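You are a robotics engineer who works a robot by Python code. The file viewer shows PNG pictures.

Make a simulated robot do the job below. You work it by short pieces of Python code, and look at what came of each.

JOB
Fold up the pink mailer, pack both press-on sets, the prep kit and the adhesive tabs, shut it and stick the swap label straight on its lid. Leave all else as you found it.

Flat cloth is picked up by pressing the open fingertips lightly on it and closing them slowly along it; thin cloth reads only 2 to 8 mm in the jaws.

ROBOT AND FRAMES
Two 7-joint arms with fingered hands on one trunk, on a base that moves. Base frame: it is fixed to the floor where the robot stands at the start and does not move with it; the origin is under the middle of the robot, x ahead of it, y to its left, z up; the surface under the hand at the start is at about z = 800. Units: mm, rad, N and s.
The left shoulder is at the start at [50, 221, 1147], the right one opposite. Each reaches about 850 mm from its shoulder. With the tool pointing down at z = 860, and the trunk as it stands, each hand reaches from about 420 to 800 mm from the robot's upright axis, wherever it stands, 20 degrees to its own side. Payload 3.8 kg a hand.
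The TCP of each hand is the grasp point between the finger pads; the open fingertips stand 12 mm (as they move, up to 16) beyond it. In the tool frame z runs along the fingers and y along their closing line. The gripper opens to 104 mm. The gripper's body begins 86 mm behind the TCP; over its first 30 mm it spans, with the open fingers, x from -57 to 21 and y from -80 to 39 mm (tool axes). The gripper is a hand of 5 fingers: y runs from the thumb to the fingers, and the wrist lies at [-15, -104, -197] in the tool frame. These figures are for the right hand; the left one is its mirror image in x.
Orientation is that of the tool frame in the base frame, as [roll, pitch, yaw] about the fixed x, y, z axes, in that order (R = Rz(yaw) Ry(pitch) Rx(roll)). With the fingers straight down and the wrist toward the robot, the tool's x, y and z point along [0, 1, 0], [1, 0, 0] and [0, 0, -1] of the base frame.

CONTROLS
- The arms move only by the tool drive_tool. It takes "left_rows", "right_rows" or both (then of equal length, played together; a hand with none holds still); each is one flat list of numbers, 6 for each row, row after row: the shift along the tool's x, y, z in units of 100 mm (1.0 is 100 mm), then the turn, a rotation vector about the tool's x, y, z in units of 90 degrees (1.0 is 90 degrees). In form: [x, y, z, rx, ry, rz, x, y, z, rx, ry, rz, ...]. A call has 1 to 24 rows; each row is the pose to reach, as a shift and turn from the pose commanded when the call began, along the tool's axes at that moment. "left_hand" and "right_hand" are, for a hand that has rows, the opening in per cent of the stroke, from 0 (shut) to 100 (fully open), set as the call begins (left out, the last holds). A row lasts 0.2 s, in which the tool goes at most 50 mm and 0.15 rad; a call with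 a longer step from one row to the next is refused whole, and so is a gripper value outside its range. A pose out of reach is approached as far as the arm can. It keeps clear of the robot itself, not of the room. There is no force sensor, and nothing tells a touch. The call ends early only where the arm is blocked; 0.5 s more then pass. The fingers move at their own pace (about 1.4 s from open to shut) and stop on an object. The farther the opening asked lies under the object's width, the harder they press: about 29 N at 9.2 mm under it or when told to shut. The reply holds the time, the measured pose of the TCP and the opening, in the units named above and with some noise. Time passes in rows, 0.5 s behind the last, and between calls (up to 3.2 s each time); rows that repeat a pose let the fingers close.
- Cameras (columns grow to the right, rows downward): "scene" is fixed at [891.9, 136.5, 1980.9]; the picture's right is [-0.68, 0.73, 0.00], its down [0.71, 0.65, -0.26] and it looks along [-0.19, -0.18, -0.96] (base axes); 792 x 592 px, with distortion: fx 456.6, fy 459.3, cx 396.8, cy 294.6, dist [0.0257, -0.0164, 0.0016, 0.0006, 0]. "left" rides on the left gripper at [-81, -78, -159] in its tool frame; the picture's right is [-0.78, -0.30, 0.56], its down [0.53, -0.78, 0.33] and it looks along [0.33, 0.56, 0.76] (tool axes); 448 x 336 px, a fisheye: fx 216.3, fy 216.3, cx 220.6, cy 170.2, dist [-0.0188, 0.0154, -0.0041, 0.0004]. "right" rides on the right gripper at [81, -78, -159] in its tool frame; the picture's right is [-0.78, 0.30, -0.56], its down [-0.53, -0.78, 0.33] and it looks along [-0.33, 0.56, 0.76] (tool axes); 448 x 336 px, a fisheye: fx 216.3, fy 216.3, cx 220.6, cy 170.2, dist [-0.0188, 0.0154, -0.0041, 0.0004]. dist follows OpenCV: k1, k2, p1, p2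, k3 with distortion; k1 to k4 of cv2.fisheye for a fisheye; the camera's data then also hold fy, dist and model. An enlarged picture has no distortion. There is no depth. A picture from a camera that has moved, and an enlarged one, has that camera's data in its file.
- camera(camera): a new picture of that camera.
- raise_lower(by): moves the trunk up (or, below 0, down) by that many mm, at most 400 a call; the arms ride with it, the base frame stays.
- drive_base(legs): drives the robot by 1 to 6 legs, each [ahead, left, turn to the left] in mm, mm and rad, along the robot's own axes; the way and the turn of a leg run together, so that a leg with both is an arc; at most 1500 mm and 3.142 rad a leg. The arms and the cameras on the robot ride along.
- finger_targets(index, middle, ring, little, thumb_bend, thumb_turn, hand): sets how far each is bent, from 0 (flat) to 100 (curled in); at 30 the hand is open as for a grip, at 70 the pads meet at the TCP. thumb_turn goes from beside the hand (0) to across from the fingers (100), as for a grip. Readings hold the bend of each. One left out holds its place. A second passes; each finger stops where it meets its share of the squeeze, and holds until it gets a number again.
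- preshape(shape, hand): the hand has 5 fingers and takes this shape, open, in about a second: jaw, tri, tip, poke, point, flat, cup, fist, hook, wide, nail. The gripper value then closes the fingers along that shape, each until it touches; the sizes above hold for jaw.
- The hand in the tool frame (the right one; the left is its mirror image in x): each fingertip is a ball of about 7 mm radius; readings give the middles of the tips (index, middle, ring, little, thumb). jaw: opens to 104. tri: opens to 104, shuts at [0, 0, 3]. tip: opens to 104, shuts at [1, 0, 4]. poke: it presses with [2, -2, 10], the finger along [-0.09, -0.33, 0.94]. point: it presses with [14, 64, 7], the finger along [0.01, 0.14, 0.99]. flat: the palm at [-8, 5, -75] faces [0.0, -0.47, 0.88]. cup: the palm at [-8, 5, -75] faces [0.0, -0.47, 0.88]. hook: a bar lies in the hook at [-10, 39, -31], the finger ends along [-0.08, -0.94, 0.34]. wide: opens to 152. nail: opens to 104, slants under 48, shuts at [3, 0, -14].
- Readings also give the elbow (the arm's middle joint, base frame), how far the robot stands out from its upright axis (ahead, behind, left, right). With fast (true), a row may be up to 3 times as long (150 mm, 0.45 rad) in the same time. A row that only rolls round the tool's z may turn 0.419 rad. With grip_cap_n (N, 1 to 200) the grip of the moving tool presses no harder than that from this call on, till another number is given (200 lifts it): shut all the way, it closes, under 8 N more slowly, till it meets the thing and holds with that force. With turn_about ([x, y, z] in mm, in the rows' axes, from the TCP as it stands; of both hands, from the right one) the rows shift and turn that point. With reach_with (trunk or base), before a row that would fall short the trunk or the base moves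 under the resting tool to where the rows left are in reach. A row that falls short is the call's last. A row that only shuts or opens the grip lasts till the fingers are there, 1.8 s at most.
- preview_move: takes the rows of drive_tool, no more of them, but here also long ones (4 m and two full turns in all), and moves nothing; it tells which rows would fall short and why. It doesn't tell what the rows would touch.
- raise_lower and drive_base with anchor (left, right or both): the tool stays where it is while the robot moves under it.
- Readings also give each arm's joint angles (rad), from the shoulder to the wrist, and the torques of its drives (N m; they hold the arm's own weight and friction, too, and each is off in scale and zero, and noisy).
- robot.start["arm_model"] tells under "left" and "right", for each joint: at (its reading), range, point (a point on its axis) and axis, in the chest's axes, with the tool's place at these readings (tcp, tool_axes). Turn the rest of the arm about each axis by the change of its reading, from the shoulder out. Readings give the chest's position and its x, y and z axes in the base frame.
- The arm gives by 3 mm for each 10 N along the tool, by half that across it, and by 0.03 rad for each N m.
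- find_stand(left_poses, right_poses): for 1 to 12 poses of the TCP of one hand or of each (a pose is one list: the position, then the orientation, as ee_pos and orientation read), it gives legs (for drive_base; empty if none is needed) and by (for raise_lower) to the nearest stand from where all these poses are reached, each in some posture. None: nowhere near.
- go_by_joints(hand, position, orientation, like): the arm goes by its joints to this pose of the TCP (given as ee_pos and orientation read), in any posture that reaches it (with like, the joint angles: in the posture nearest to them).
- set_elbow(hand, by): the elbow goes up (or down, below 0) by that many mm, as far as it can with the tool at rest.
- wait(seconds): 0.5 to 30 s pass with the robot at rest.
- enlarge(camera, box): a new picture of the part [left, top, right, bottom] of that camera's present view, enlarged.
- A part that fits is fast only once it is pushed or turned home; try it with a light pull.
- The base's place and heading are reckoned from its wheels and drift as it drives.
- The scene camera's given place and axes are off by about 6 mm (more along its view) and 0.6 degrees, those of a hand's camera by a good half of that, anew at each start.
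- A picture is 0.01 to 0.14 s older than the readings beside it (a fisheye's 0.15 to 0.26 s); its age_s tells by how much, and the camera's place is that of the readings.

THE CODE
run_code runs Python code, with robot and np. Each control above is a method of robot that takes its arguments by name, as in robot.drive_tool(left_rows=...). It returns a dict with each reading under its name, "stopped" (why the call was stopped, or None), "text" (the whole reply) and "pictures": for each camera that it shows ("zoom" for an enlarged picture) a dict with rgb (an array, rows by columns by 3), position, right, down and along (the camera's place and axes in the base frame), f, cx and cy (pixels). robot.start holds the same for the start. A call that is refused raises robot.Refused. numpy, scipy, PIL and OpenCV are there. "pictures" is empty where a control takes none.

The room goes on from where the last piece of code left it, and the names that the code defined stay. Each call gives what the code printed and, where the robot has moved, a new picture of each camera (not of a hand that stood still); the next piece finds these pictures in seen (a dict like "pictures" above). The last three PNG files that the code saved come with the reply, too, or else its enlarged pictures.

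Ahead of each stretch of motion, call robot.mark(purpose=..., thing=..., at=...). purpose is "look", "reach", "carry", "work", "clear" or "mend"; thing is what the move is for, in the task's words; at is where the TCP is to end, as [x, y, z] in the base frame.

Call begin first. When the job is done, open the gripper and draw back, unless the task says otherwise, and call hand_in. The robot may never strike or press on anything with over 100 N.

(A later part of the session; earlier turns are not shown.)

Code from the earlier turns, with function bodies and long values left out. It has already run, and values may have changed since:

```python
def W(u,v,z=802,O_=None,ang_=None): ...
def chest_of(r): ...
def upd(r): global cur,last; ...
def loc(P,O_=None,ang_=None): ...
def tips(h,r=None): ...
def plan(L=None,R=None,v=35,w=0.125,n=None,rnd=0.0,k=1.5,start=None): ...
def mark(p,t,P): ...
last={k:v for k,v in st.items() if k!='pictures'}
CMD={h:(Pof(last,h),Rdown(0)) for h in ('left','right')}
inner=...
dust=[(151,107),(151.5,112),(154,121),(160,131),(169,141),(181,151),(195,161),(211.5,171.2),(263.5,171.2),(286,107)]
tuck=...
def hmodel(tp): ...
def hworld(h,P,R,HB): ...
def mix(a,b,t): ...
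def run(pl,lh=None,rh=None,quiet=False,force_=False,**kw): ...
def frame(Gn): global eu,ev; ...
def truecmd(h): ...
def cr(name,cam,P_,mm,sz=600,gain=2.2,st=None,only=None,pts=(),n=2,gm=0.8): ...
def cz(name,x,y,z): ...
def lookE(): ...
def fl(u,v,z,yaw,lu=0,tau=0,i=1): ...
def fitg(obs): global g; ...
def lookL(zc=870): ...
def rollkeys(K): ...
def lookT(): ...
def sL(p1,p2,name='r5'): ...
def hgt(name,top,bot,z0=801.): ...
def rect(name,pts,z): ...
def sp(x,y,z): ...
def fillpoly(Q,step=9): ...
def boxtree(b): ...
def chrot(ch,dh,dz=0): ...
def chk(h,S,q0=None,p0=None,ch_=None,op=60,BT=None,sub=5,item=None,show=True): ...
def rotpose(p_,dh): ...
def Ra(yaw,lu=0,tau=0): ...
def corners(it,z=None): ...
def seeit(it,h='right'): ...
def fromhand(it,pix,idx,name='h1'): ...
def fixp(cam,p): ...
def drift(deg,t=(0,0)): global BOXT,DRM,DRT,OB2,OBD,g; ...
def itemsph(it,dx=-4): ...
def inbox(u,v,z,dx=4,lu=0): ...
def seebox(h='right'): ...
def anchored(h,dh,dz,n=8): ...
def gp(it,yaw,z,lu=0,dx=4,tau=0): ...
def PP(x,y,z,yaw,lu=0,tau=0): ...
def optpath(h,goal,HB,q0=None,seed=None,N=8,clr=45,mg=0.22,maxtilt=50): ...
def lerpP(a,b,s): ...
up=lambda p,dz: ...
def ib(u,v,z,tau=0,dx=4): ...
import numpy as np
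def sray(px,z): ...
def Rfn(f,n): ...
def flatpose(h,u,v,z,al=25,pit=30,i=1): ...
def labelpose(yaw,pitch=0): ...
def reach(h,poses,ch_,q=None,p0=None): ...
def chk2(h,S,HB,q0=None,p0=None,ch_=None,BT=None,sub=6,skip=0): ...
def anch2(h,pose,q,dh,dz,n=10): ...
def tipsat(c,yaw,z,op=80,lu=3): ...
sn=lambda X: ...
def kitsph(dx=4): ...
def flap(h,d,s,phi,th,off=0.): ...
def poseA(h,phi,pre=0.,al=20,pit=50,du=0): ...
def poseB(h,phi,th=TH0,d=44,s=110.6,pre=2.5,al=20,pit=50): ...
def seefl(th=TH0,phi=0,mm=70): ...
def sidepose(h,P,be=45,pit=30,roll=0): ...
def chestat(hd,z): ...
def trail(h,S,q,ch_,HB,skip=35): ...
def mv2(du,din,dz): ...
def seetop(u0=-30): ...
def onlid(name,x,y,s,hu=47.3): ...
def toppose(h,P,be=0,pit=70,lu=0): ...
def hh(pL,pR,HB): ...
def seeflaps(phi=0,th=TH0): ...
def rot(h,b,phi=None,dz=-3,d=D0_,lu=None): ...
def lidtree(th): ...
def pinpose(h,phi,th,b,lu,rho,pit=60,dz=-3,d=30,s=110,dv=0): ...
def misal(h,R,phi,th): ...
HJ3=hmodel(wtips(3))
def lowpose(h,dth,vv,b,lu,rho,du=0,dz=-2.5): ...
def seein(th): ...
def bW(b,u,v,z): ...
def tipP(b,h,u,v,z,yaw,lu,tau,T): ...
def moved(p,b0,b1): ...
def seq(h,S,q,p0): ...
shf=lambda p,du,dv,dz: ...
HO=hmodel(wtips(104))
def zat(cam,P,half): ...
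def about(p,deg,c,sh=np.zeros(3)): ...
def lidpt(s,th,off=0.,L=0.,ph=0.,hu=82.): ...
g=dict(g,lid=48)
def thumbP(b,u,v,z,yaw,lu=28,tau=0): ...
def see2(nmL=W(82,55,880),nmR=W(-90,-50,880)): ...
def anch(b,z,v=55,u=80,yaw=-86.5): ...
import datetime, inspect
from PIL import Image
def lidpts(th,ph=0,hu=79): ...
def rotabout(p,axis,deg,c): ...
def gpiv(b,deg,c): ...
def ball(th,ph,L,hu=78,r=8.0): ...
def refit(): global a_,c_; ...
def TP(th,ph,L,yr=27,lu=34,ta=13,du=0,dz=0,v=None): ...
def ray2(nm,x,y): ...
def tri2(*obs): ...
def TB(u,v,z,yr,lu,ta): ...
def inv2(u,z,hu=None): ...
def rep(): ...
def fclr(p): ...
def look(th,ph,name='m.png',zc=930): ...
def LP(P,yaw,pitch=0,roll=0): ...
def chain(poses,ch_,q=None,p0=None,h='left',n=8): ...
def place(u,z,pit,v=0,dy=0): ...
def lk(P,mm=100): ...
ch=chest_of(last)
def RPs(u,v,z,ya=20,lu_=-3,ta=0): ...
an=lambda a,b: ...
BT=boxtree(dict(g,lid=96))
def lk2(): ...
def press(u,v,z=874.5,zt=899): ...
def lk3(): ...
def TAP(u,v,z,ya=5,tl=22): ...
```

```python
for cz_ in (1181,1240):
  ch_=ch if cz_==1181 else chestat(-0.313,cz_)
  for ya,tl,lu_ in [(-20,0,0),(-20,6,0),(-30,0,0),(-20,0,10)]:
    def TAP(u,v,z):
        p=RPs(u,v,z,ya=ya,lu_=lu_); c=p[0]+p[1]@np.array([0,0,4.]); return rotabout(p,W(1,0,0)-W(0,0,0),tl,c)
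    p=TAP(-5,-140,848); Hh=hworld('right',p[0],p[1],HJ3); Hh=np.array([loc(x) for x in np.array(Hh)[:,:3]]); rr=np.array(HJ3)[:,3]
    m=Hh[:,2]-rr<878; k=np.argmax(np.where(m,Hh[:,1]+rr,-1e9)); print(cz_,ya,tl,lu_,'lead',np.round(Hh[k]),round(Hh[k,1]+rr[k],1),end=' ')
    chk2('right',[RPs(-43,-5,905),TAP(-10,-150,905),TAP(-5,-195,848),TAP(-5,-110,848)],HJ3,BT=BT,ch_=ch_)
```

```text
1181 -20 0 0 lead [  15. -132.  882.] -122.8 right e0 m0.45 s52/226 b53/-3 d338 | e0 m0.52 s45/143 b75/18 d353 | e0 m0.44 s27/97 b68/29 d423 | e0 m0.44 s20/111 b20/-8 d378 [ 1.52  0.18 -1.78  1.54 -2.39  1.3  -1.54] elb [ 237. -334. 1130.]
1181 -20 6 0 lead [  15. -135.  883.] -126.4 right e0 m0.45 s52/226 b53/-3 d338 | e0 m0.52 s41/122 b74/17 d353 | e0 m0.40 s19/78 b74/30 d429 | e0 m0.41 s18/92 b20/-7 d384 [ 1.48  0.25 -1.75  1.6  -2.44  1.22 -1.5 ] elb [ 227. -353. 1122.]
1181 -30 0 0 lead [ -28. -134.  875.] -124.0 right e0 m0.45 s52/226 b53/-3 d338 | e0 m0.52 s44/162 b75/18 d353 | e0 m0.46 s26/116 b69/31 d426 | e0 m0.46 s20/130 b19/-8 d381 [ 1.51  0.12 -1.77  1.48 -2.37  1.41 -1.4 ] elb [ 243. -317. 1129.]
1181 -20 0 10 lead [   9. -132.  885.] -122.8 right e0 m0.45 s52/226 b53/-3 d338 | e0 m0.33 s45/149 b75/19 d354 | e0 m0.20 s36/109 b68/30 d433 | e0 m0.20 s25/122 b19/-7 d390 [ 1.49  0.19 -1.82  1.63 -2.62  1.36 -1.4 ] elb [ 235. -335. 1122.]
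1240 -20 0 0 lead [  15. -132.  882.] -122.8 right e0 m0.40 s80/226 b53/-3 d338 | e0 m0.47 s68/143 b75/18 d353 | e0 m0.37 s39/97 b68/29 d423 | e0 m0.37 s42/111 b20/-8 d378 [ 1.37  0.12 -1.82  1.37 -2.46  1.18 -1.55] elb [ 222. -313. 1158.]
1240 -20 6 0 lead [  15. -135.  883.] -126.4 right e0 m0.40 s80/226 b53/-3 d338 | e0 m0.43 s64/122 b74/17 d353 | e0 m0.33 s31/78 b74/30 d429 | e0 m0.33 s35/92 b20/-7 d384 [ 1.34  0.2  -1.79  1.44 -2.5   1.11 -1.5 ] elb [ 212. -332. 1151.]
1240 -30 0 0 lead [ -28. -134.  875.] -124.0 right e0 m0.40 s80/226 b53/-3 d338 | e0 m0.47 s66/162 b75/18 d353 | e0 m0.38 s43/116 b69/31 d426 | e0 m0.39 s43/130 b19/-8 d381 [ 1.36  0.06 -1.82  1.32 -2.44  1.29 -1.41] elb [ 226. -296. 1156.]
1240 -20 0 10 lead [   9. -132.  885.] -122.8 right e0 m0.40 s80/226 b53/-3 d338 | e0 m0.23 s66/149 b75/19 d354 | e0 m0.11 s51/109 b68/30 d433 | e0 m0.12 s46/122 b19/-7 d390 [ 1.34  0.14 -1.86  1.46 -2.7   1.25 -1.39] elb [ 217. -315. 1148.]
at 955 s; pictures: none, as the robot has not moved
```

```python
def TAP(u,v,z): return RPs(u,v,z,ya=-21,lu_=5)
mark('mend','pink mailer: settle the contents so the lid goes fully home',TAP(-3,-200,852)[0])
r=robot.raise_lower(by=50);upd(r);print(r['stopped'])
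for h in ('left','right'): CMD[h]=truecmd(h)
ch=chest_of(last)
S=[mix(CMD['right'],TAP(-10,-160,915),0.55),TAP(-6,-178,900),TAP(-3,-200,852)]
chk2('right',S+[TAP(-3,-104,852)],HJ3,BT=BT)
run(plan(R=S,v=32,w=0.14))
robot.wait(seconds=0.5)
def lk4():
    a=cr('la','scene',W(0,0,880),165,sz=900,gain=1.0)
    c=cr('lc','right',W(-10,-30,870),135,sz=900,gain=1.0)
    Image.fromarray(np.hstack([a,c])).save('m.png')
lk4();print(np.round([loc(t) for t in tips('right')]))
```

```text
None
left 30 res 0.8 dP [-0.3 -0.3 49.5] dR [-0.1  0.1 -0. ] meas-cmd [ 1.9  0.3 -1.4]
right 25 res 0.9 dP [-0.3 -0.1 50.7] dR [ 0.1 -0.   0. ] meas-cmd [ 1.3  0.4 -1.7]
right e0 m0.47 s83/173 b90/35 d353 | e0 m0.38 s70/119 b85/25 d400 | e0 m0.28 s43/99 b75/51 d443 | e0 m0.29 s46/114 b22/-9 d379 [ 1.43  0.1  -1.9   1.43 -2.52  1.21 -1.41] elb [ 230. -308. 1166.]
L loc [ -76.5  209.6 1048.4] dev [ 1.3  0.8 -1.1] open 73.3 q [ 0.8   1.58 -0.74  2.18  1.25 -1.27 -2.27] elb [ 208.  473. 1234.]
R loc [  -3.8 -200.8  855.3] dev [-0.5 -0.8 -0.7] open 0.3 q [ 1.48  0.4  -1.95  1.69 -2.57  1.16 -1.39] elb [ 192. -390. 1179.]
[[  -7. -195.  854.]
 [  -3. -212.  852.]
 [  -0. -229.  855.]
 [   1. -243.  868.]
 [  10. -203.  861.]]
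at 959 s; pictures: scene, right, left, m.png
```

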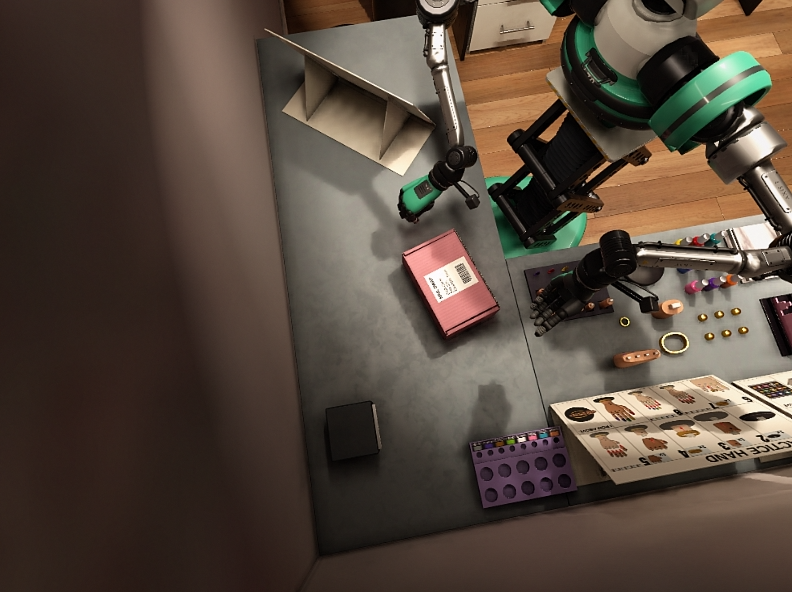

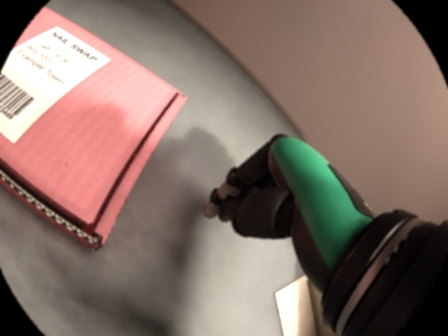

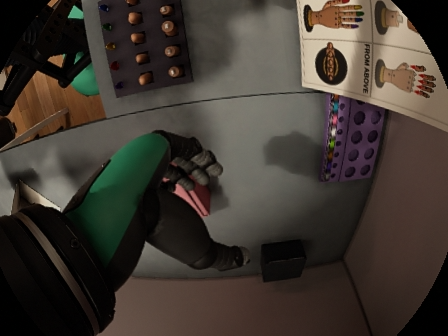

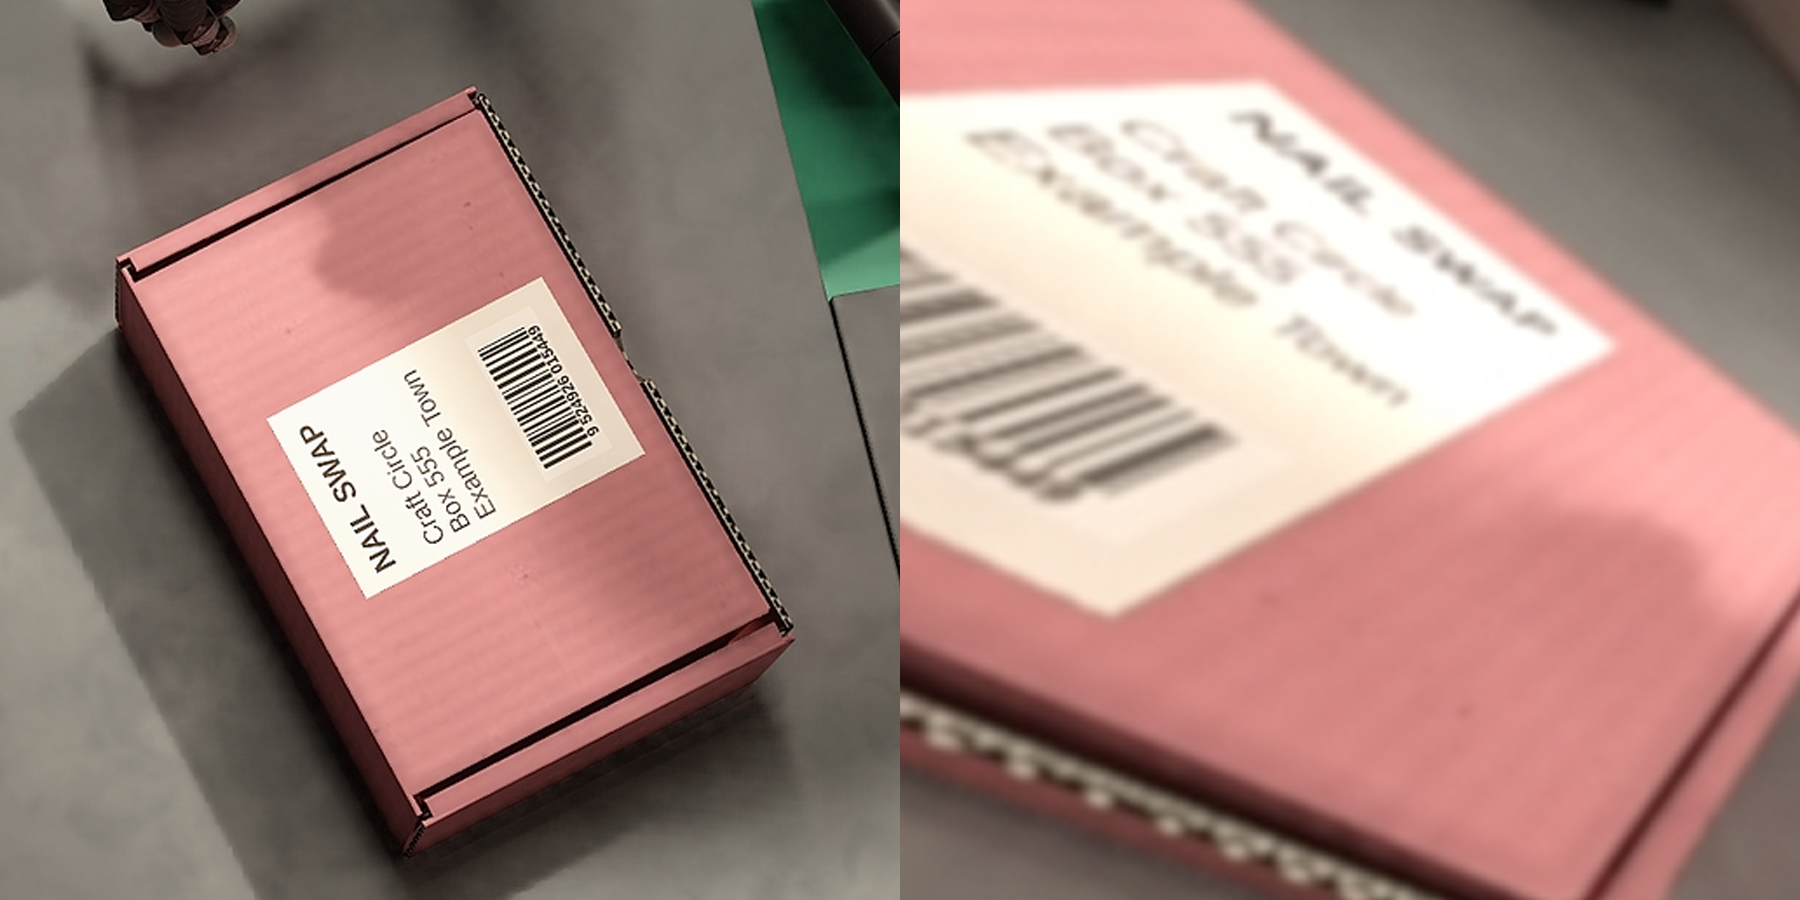

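```python
P0,R0=CMD['right']; evv=W(0,1,0)-W(0,0,0)
rows=[]
for d in (48,96):
    rows+=list(R0.T@(evv*d)/100)+[0,0,0]
mark('mend','pink mailer: light tap to settle the contents',P0+evv*96)
r=robot.drive_tool(right_rows=[float(x) for x in rows]);upd(r);print(r['stopped'])
CMD['right']=(P0+evv*96,R0)
rep()
robot.wait(seconds=0.5)
a=cr('la','scene',W(0,30,880),175,sz=900,gain=1.0)
c=cr('lc','right',W(-10,10,870),135,sz=900,gain=1.0)
Image.fromarray(np.hstack([a,c])).save('m.png')
```

```text
None
L loc [ -76.4  210.  1048.2] dev [ 1.3  1.3 -1.3] open 73.3 q [ 0.8   1.58 -0.74  2.18  1.25 -1.27 -2.27] elb [ 208.  473. 1234.]
R loc [  -3.6 -104.   856.2] dev [-0.2 -0.   0.2] open 0.3 q [ 1.44  0.1  -1.9   1.42 -2.5   1.22 -1.41] elb [ 231. -304. 1165.]
at 961 s; pictures: scene, right, m.png
```

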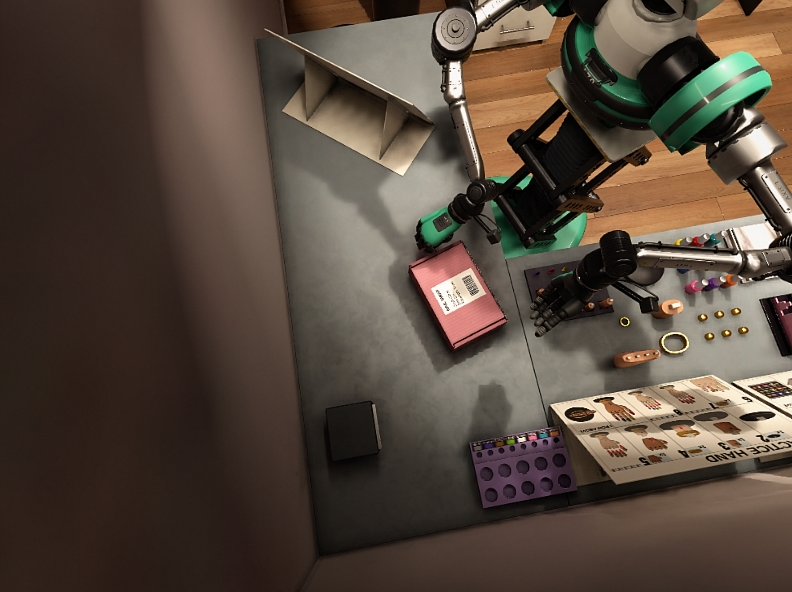

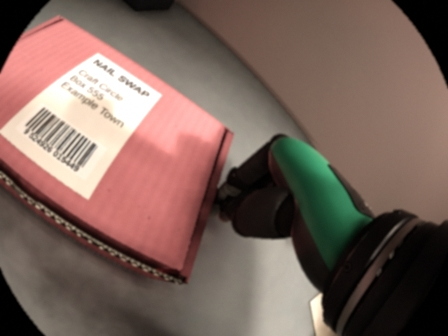

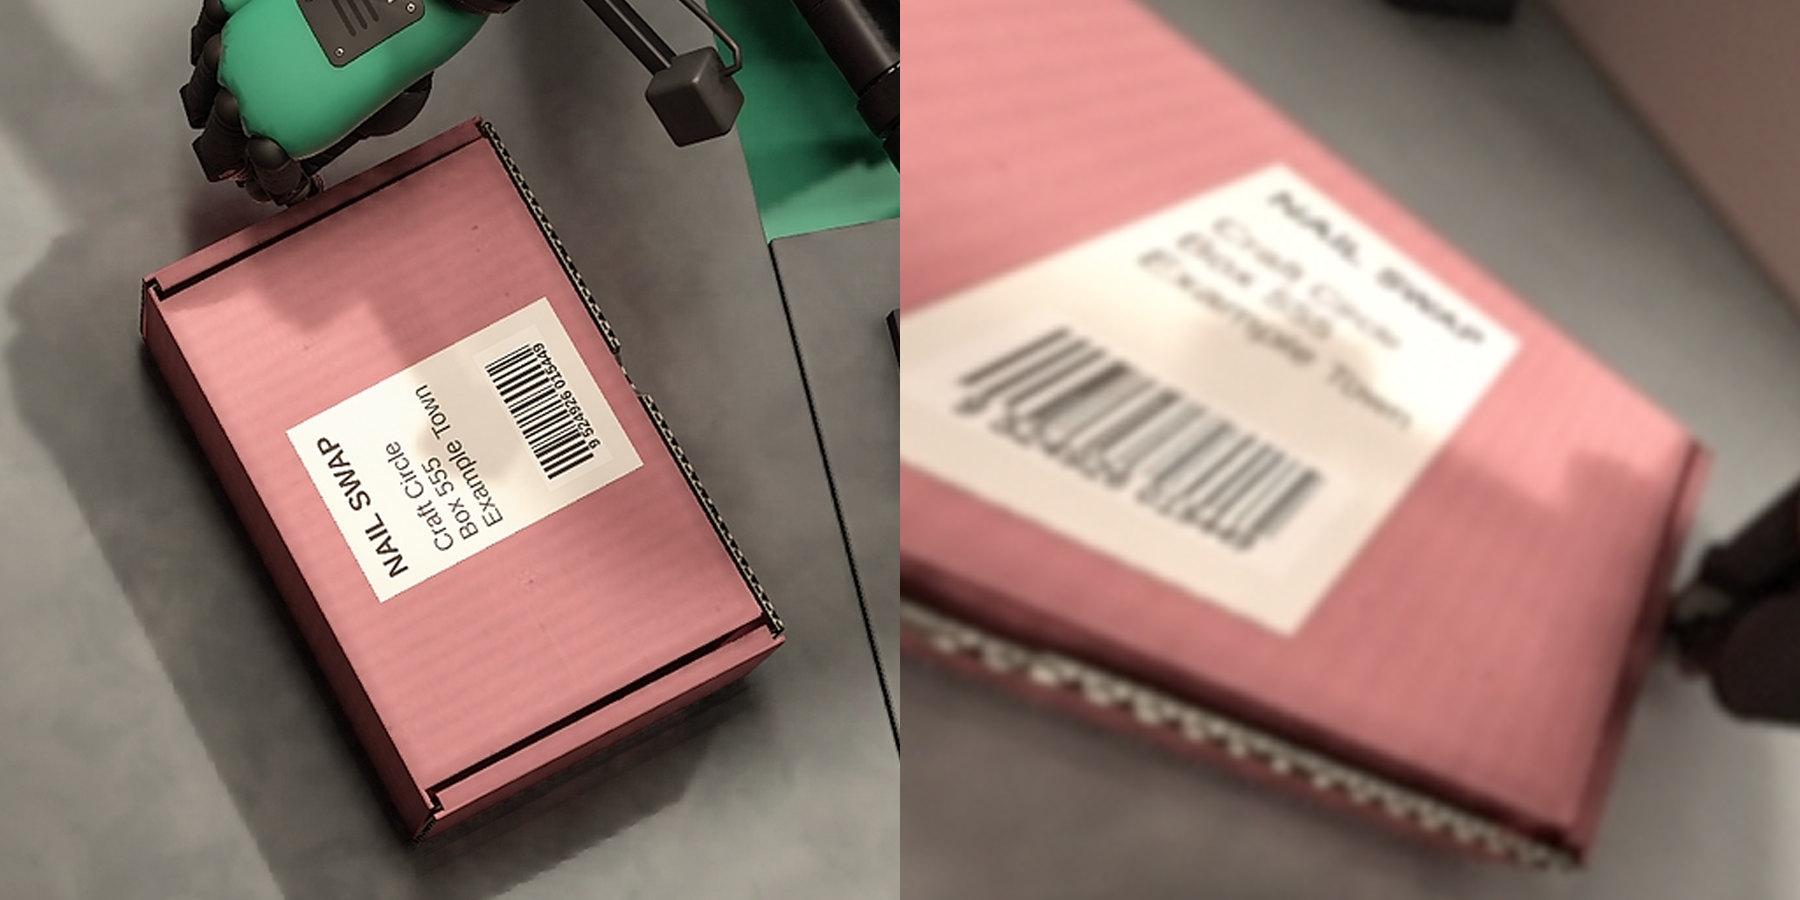

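```python
fitg([((74.5,-121),cz('la',143,279,877)),((-77.3,-121.5),cz('la',478,117,877)),((-77.3,116.5),cz('la',784,637,877))]);frame(g);print(g['x'],g['y'],g['th'])
c_=[loc(cz('la',x,y,z)) for x,y,z in [(286,431,877.5),(381,602,877.5),(643,465,883),(546,297,883)]];print(np.round(c_,1))
l_=[loc(cz('la',x,y,z)) for x,y,z in [(159,302,876.5),(428,793,876.5),(762,613,883),(485,139,883)]];print(np.round(l_,1))
print('label centre - lid centre',np.mean(c_,0)-np.mean(l_,0))
BT=boxtree(dict(g,lid=96))
pc=loc(CMD['right'][0]+CMD['right'][1]@np.array([0,0,4.]));print(pc)
def RQ(u,v,z): return RPs(u,v,z,ya=-5,lu_=2)
S=[TAP(pc[0],pc[1]-8,880),TAP(pc[0]-8,pc[1]+2,912),RQ(-38,-40,908),RQ(-45,-20,896),RQ(-45,-20,870)]
chk2('right',S,HJ3,BT=BT)
mark('work','pink mailer: press the lid home (on the label)',S[-1][0])
run(plan(R=S[:-1],v=26,w=0.1),quiet=True);run(plan(R=S[-1:],v=7))
print(np.round([loc(t) for t in tips('right')],1))
robot.wait(seconds=0.5)
def corners():
    a=cr('a','right',W(-70,108,878),32,sz=460,gain=1.1)
    b=cr('b','right',W(-70,-110,878),32,sz=460,gain=1.1)
    c=cr('c','scene',W(-66,108,878),32,sz=460,gain=1.2)
    d=cr('d','scene',W(-66,-110,878),32,sz=460,gain=1.2)
    e=cr('la','scene',W(0,0,880),165,sz=920,gain=1.0)
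    Image.fromarray(np.hstack([np.vstack([np.hstack([a,b]),np.hstack([c,d])]),e])).save('m.png')
corners()
```

```text
dth 0.01 moved [-0.8 35. ] res [0.6 0.8 0.2]
570.8969944617844 45.04532666184586 -20.489946288816803
[[ 53.1 -40.9 877.5]
 [ 52.7  35.4 877.5]
 [-61.6  34.4 883. ]
 [-61.8 -41.8 883. ]]
[[  72.6 -110.1  876.5]
 [  71.8  107.7  876.5]
 [ -72.9  105.3  883. ]
 [ -72.6 -110.2  883. ]]
label centre - lid centre [-4.14 -1.39  0.5 ]
[  -2.25 -138.98  852.  ]
right e0 m0.36 s56/181 b39/5 d381 | e0 m0.40 s64/183 b66/15 d391 | e0 m0.32 s83/206 b81/24 d349 | e0 m0.24 s91/267 b70/13 d341 | e0 m0.23 s92/283 b44/-6 d337 [ 1.43 -0.18 -1.86  1.2  -2.38  1.11 -1.67] elb [ 245. -228. 1168.]
L loc [ -77.8  172.3 1049.7] dev [-0.9 -1.5  0.2] open 73.3 q [ 0.8   1.58 -0.74  2.17  1.25 -1.27 -2.27] elb [ 210.  470. 1236.]
R loc [-43.  -18.8 890.5] dev [ 2.1  1.2 16.5] open 0.3 q [ 1.3  -0.14 -1.66  1.21 -2.54  1.2  -1.79] elb [ 234. -236. 1141.]
[[-49.8 -14.8 890.8]
 [-41.3 -29.9 890.7]
 [-31.8 -44.8 889.8]
 [-26.4 -57.6 902.7]
 [-28.9 -16.7 896. ]]
at 965 s; pictures: scene, right, m.png
```

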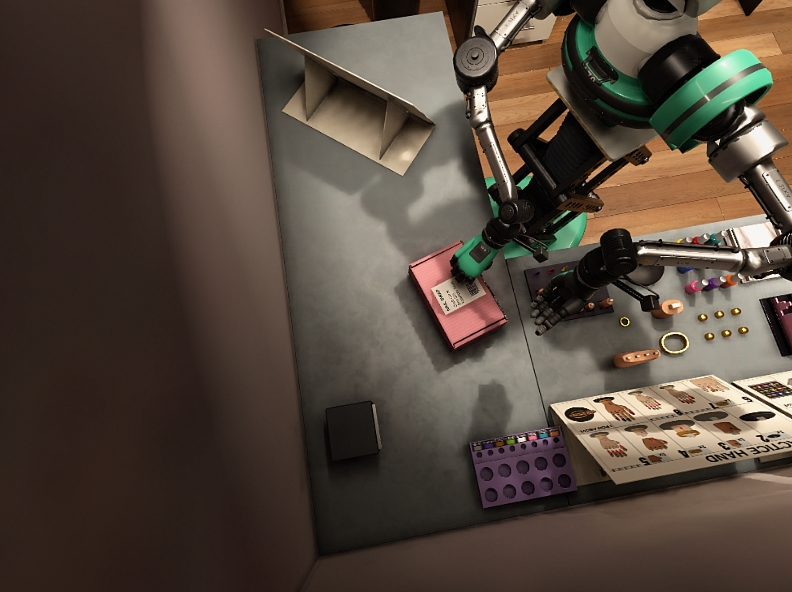

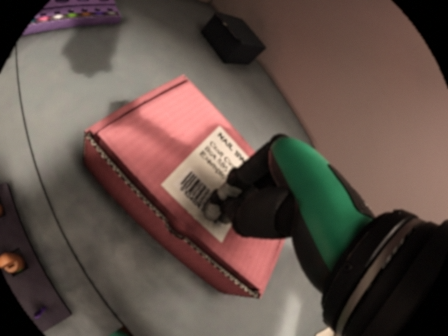

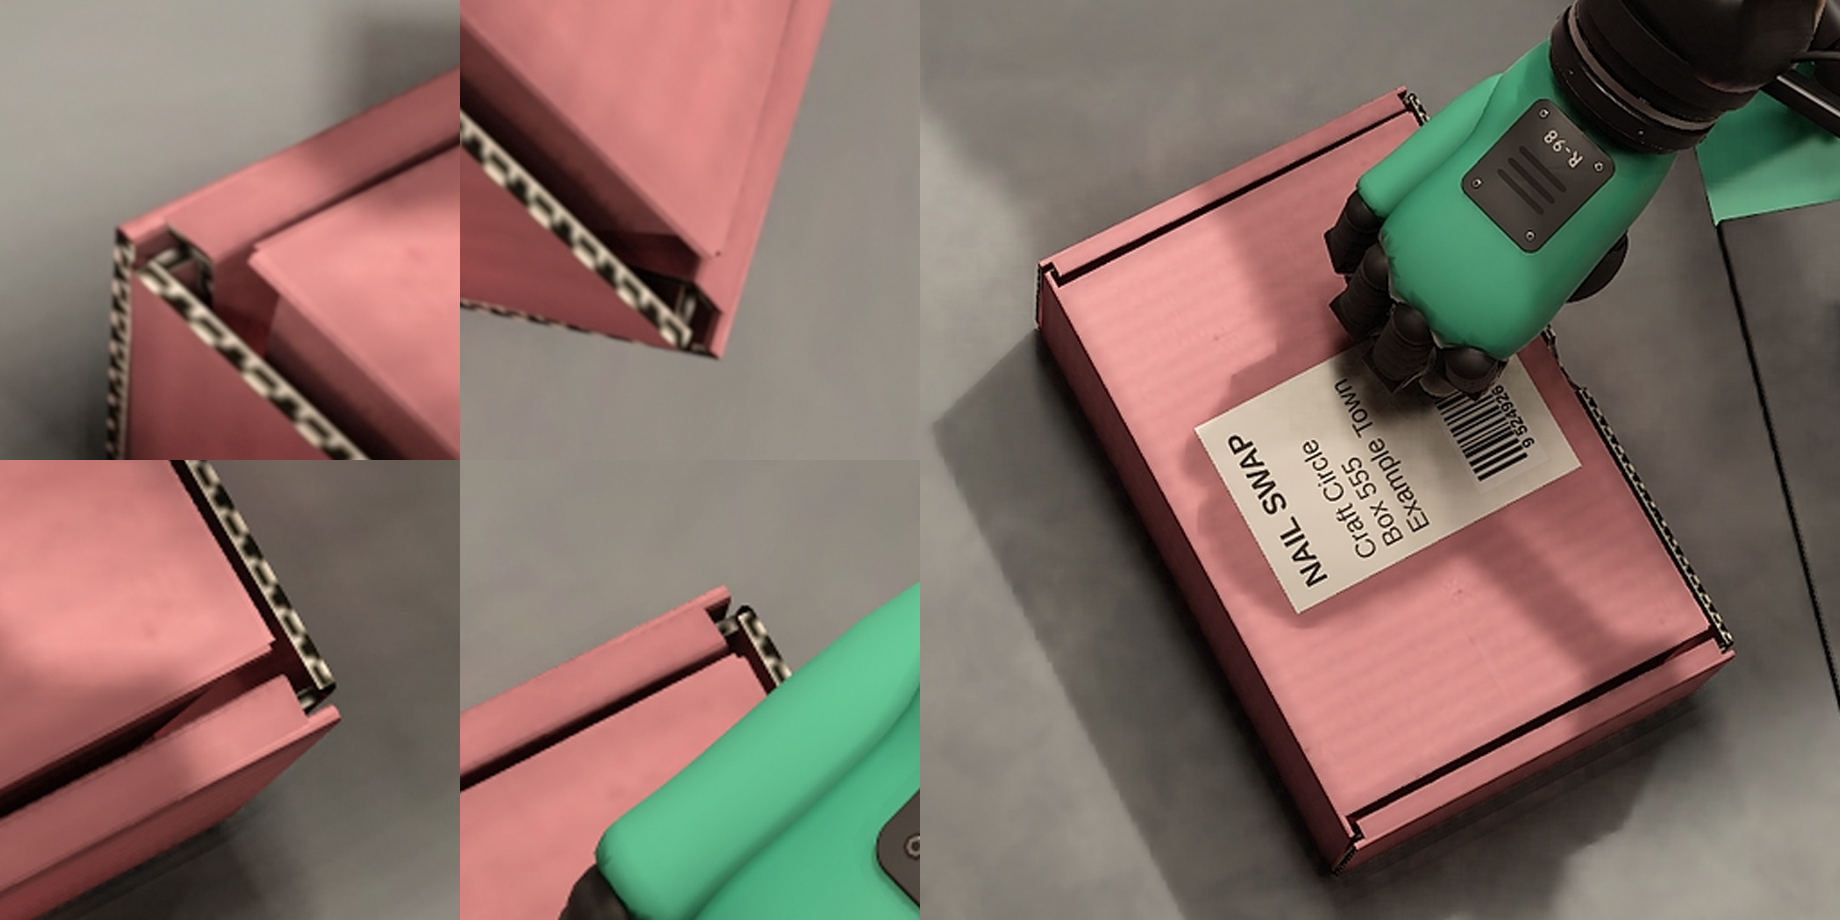

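```python
S=[up(CMD['right'],42),TAP(-10,-150,915),TAP(-3,-215,895),TAP(-3,-243,852)]
chk2('right',S+[TAP(-3,-83,852)],HJ3,BT=BT)
mark('mend','pink mailer: crisper tap to settle the contents',S[-1][0])
run(plan(R=S,v=34,w=0.12))
P0,R0=CMD['right']; evv=W(0,1,0)-W(0,0,0)
rows=[]
for d in (80,160,160):
    rows+=list(R0.T@(evv*d)/100)+[0,0,0]
mark('mend','pink mailer: crisper tap to settle the contents',P0+evv*160)
r=robot.drive_tool(right_rows=[float(x) for x in rows],fast=True);upd(r);print(r['stopped'])
CMD['right']=(P0+evv*160,R0)
rep()
a=cr('la','scene',W(0,60,880),190,sz=900,gain=1.0)
c=cr('lc','right',W(-10,30,870),135,sz=900,gain=1.0)
Image.fromarray(np.hstack([a,c])).save('m.png')
```

```text
right e0 m0.25 s89/283 b51/-5 d338 | e0 m0.28 s56/183 b84/28 d353 | e0 m0.24 s52/116 b96/43 d411 | e0 m0.17 s40/91 b111/87 d443 | e0 m0.17 s41/116 b23/-8 d346 [ 1.24 -0.06 -1.68  1.19 -2.66  1.28 -1.58] elb [ 224. -255. 1120.]
L loc [ -76.   174.  1048.4] dev [ 1.   0.2 -1.1] open 73.3 q [ 0.8   1.58 -0.74  2.18  1.25 -1.27 -2.27] elb [ 210.  470. 1236.]
R loc [  -2.5 -243.   855.7] dev [ 0.9  0.  -0.3] open 0.3 q [ 1.26  0.48 -1.7   1.71 -2.71  1.25 -1.57] elb [ 166. -397. 1131.]
None
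L loc [ -75.6  174.1 1047.9] dev [ 1.3  0.3 -1.6] open 73.3 q [ 0.8   1.58 -0.74  2.18  1.25 -1.27 -2.27] elb [ 210.  470. 1236.]
R loc [ -2.9 -85.5 854.2] dev [ 0.5 -2.5 -1.8] open 0.3 q [ 1.25 -0.05 -1.69  1.22 -2.66  1.28 -1.56] elb [ 224. -259. 1118.]
at 969 s; pictures: scene, right, m.png
```

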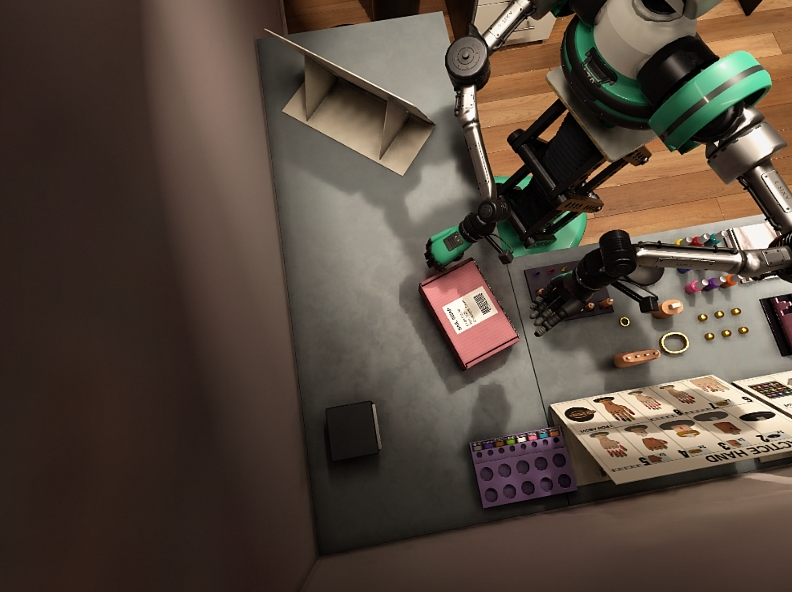

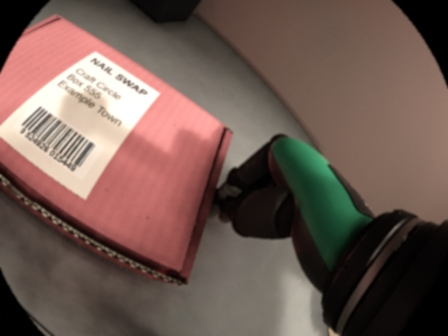

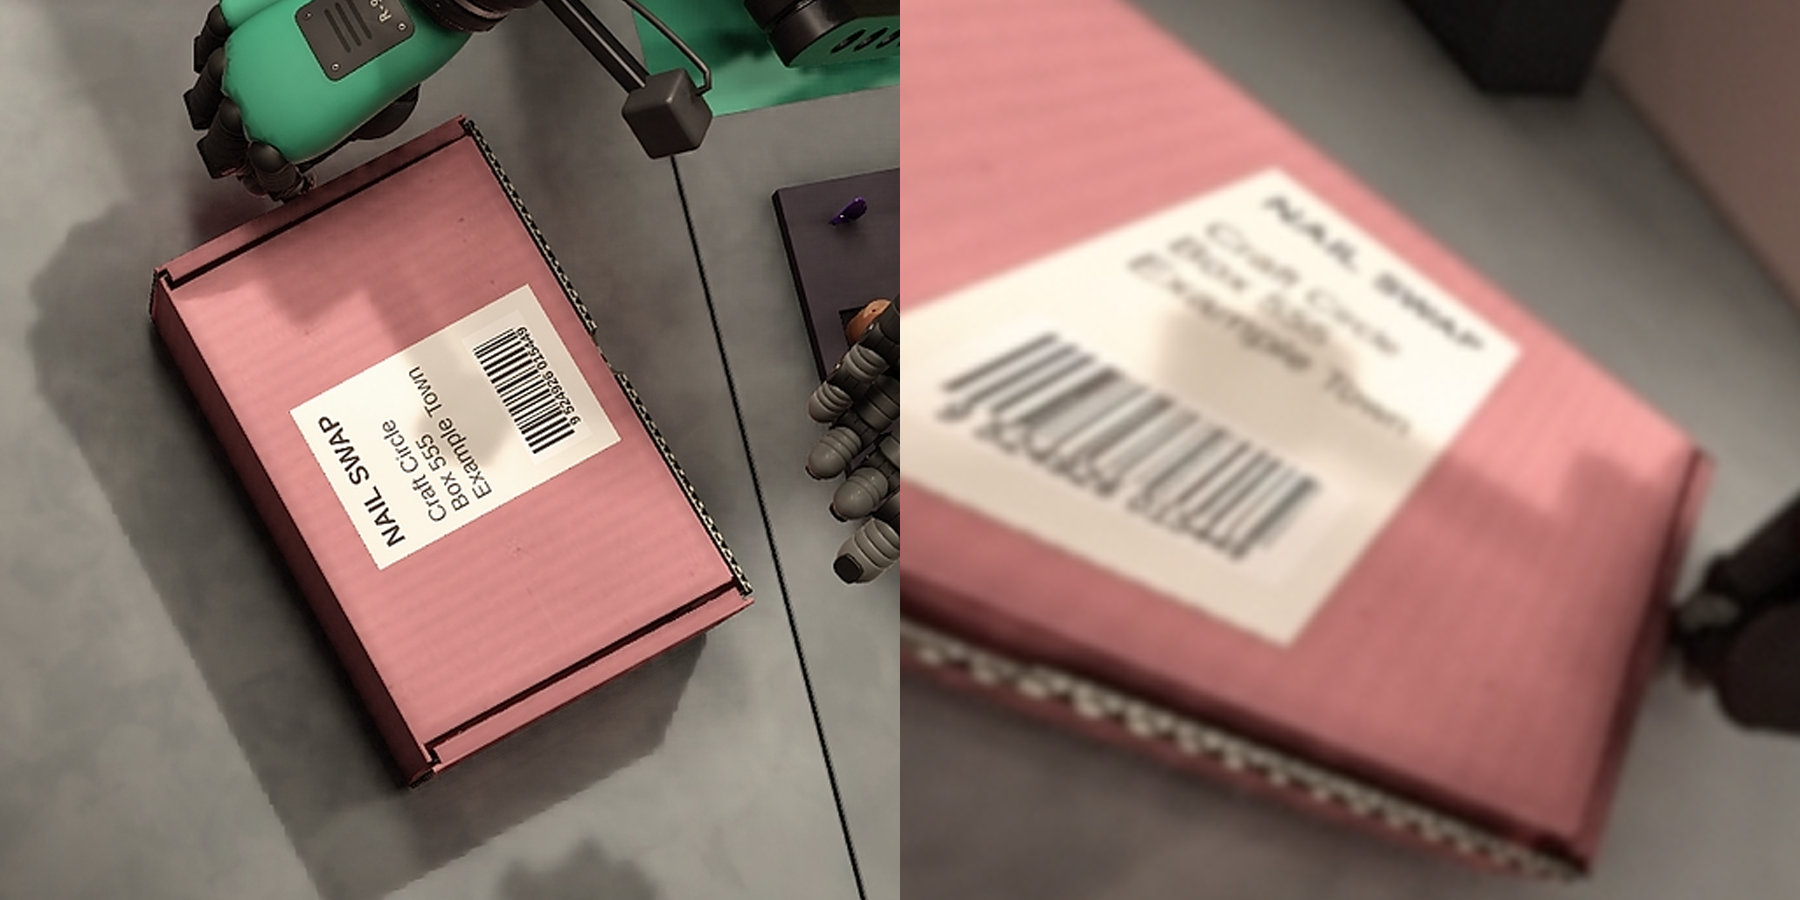

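```python
fitg([((74.5,-121),cz('la',155,268,877)),((-77.3,-121.5),cz('la',463,114,877)),((-77.3,116.5),cz('la',753,601,877))]);frame(g);print(g['x'],g['y'],g['th'])
c_=[loc(cz('la',x,y,z)) for x,y,z in [(290,410,877.5),(382,571,877.5),(621,440,883),(528,284,883)]];print(np.round(c_,1))
BT=boxtree(dict(g,lid=96))
pc=loc(CMD['right'][0]+CMD['right'][1]@np.array([0,0,4.]));print(pc)
def RQ(u,v,z): return RPs(u,v,z,ya=12,lu_=0)
S=[TAP(pc[0],pc[1]-8,880),TAP(pc[0]-8,pc[1]+2,912),RQ(-38,-15,908),RQ(-45,14,896),RQ(-45,14,870)]
chk2('right',S,HJ3,BT=BT)
hs=[round(hh(CMD['left'],p,HO)) for p in S];print(hs)
if min(hs)>10:
    mark('work','pink mailer: press the lid home (on the label)',S[-1][0])
    run(plan(R=S[:-1],v=26,w=0.12),quiet=True);run(plan(R=S[-1:],v=7))
    print(np.round([loc(t) for t in tips('right')],1))
    robot.wait(seconds=0.5);corners()
```

```text
dth 0.29 moved [-2.5 54.6] res [0.5 0.7 1. ]
587.6780830366847 97.08408859137126 -20.195936127988023
[[ 53.1 -40.6 877.5]
 [ 52.2  36.8 877.5]
 [-62.   34.6 883. ]
 [-61.5 -41.7 883. ]]
[  -1.21 -137.62  852.  ]
right e0 m0.22 s76/237 b38/4 d347 | e0 m0.25 s77/238 b66/14 d357 | e0 m0.11 s80/259 b81/24 d308 | e27 m0.00 s120/279 b65/13 d302 | e39 m0.00 s142/271 b34/-5 d297 [ 1.21 -0.4  -1.54  0.73 -2.46  0.98 -2.26] elb [ 225. -156. 1127.]
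[88, 75, 9, -14, -3]
at 969 s; pictures: none, as the robot has not moved
```

```python
def RQ(u,v,z): return RPs(u,v,z,ya=-8,lu_=3)
S=[TAP(pc[0],pc[1]-8,880),TAP(pc[0]-14,pc[1]+2,912),RQ(-50,-75,908),RQ(-57,-62,897),RQ(-57,-62,870)]
chk2('right',S,HJ3,BT=BT)
hs=[round(hh(CMD['left'],p,HO)) for p in S];print(hs)
if min(hs)>10:
    mark('work','pink mailer: press the lid home',S[-1][0])
    run(plan(R=S[:-1],v=26,w=0.12),quiet=True);run(plan(R=S[-1:],v=7))
    print(np.round([loc(t) for t in tips('right')],1))
    robot.wait(seconds=0.5);corners()
```

```text
right e0 m0.22 s76/237 b38/4 d347 | e0 m0.25 s77/239 b66/14 d358 | e0 m0.27 s79/257 b80/23 d352 | e0 m0.22 s89/293 b71/14 d349 | e0 m0.20 s95/304 b44/-6 d345 [ 1.27 -0.2  -1.69  1.19 -2.59  1.25 -1.71] elb [ 233. -216. 1130.]
[88, 73, 31, 21, 28]
L loc [ -76.   118.7 1050.3] dev [-2.2 -0.9  0.8] open 73.3 q [ 0.8   1.58 -0.74  2.17  1.25 -1.27 -2.27] elb [ 209.  472. 1236.]
R loc [-53.9 -60.9 891. ] dev [ 3.4  1.1 17. ] open 0.3 q [ 1.32 -0.2  -1.71  1.2  -2.54  1.25 -1.68] elb [ 239. -219. 1145.]
[[ -61.7  -56.4  891.2]
 [ -53.9  -71.   891. ]
 [ -44.2  -87.6  890.5]
 [ -39.8 -100.7  903.4]
 [ -39.7  -59.7  896.8]]
at 972 s; pictures: scene, right, m.png
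```

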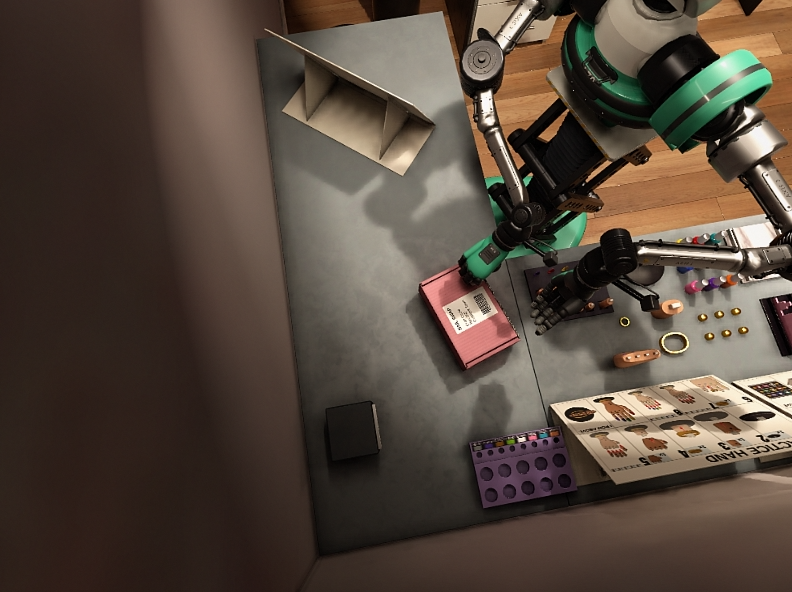

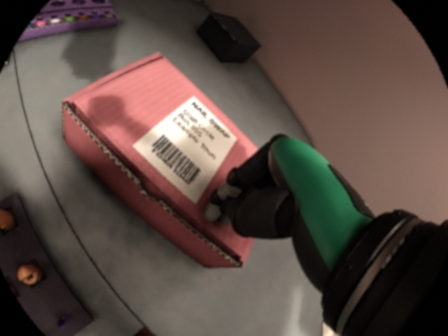

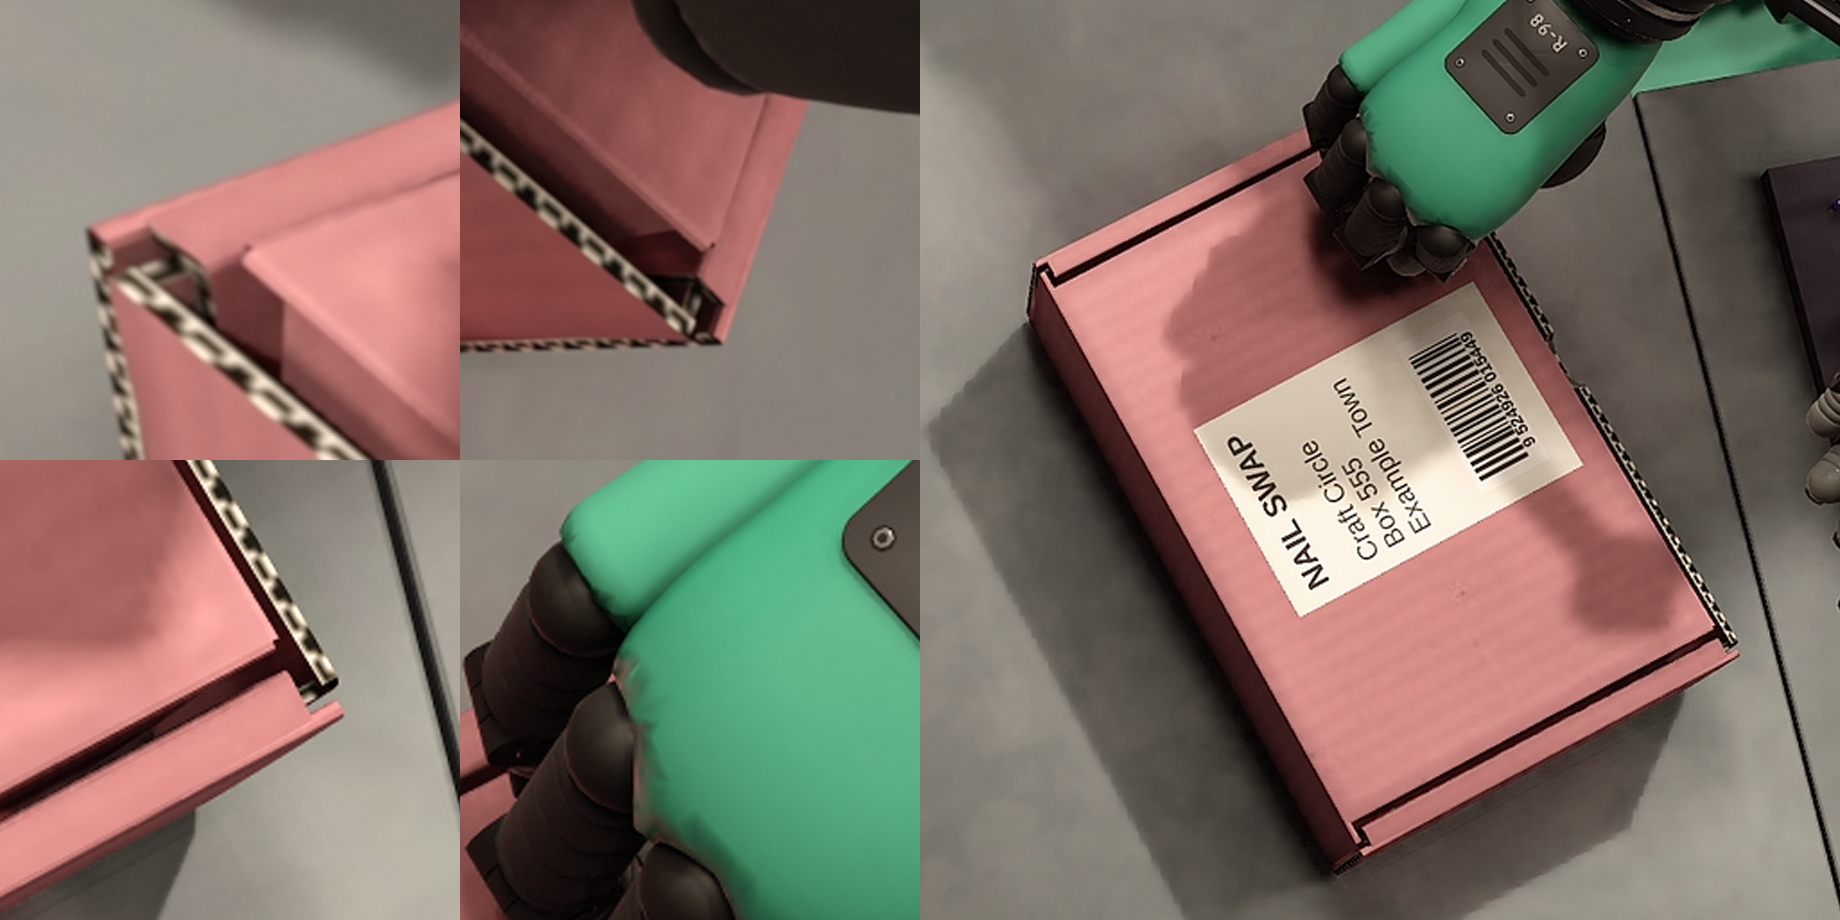

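```python
S=[up(CMD['right'],45),shf(CMD['right'],0,-45,85)]
mark('clear','pink mailer (shut, labelled)',S[-1][0])
run(plan(R=[S[0]],v=20),quiet=True)
robot.wait(seconds=1.0)
corners()
```

```text
at 975 s; pictures: scene, right, m.png
```

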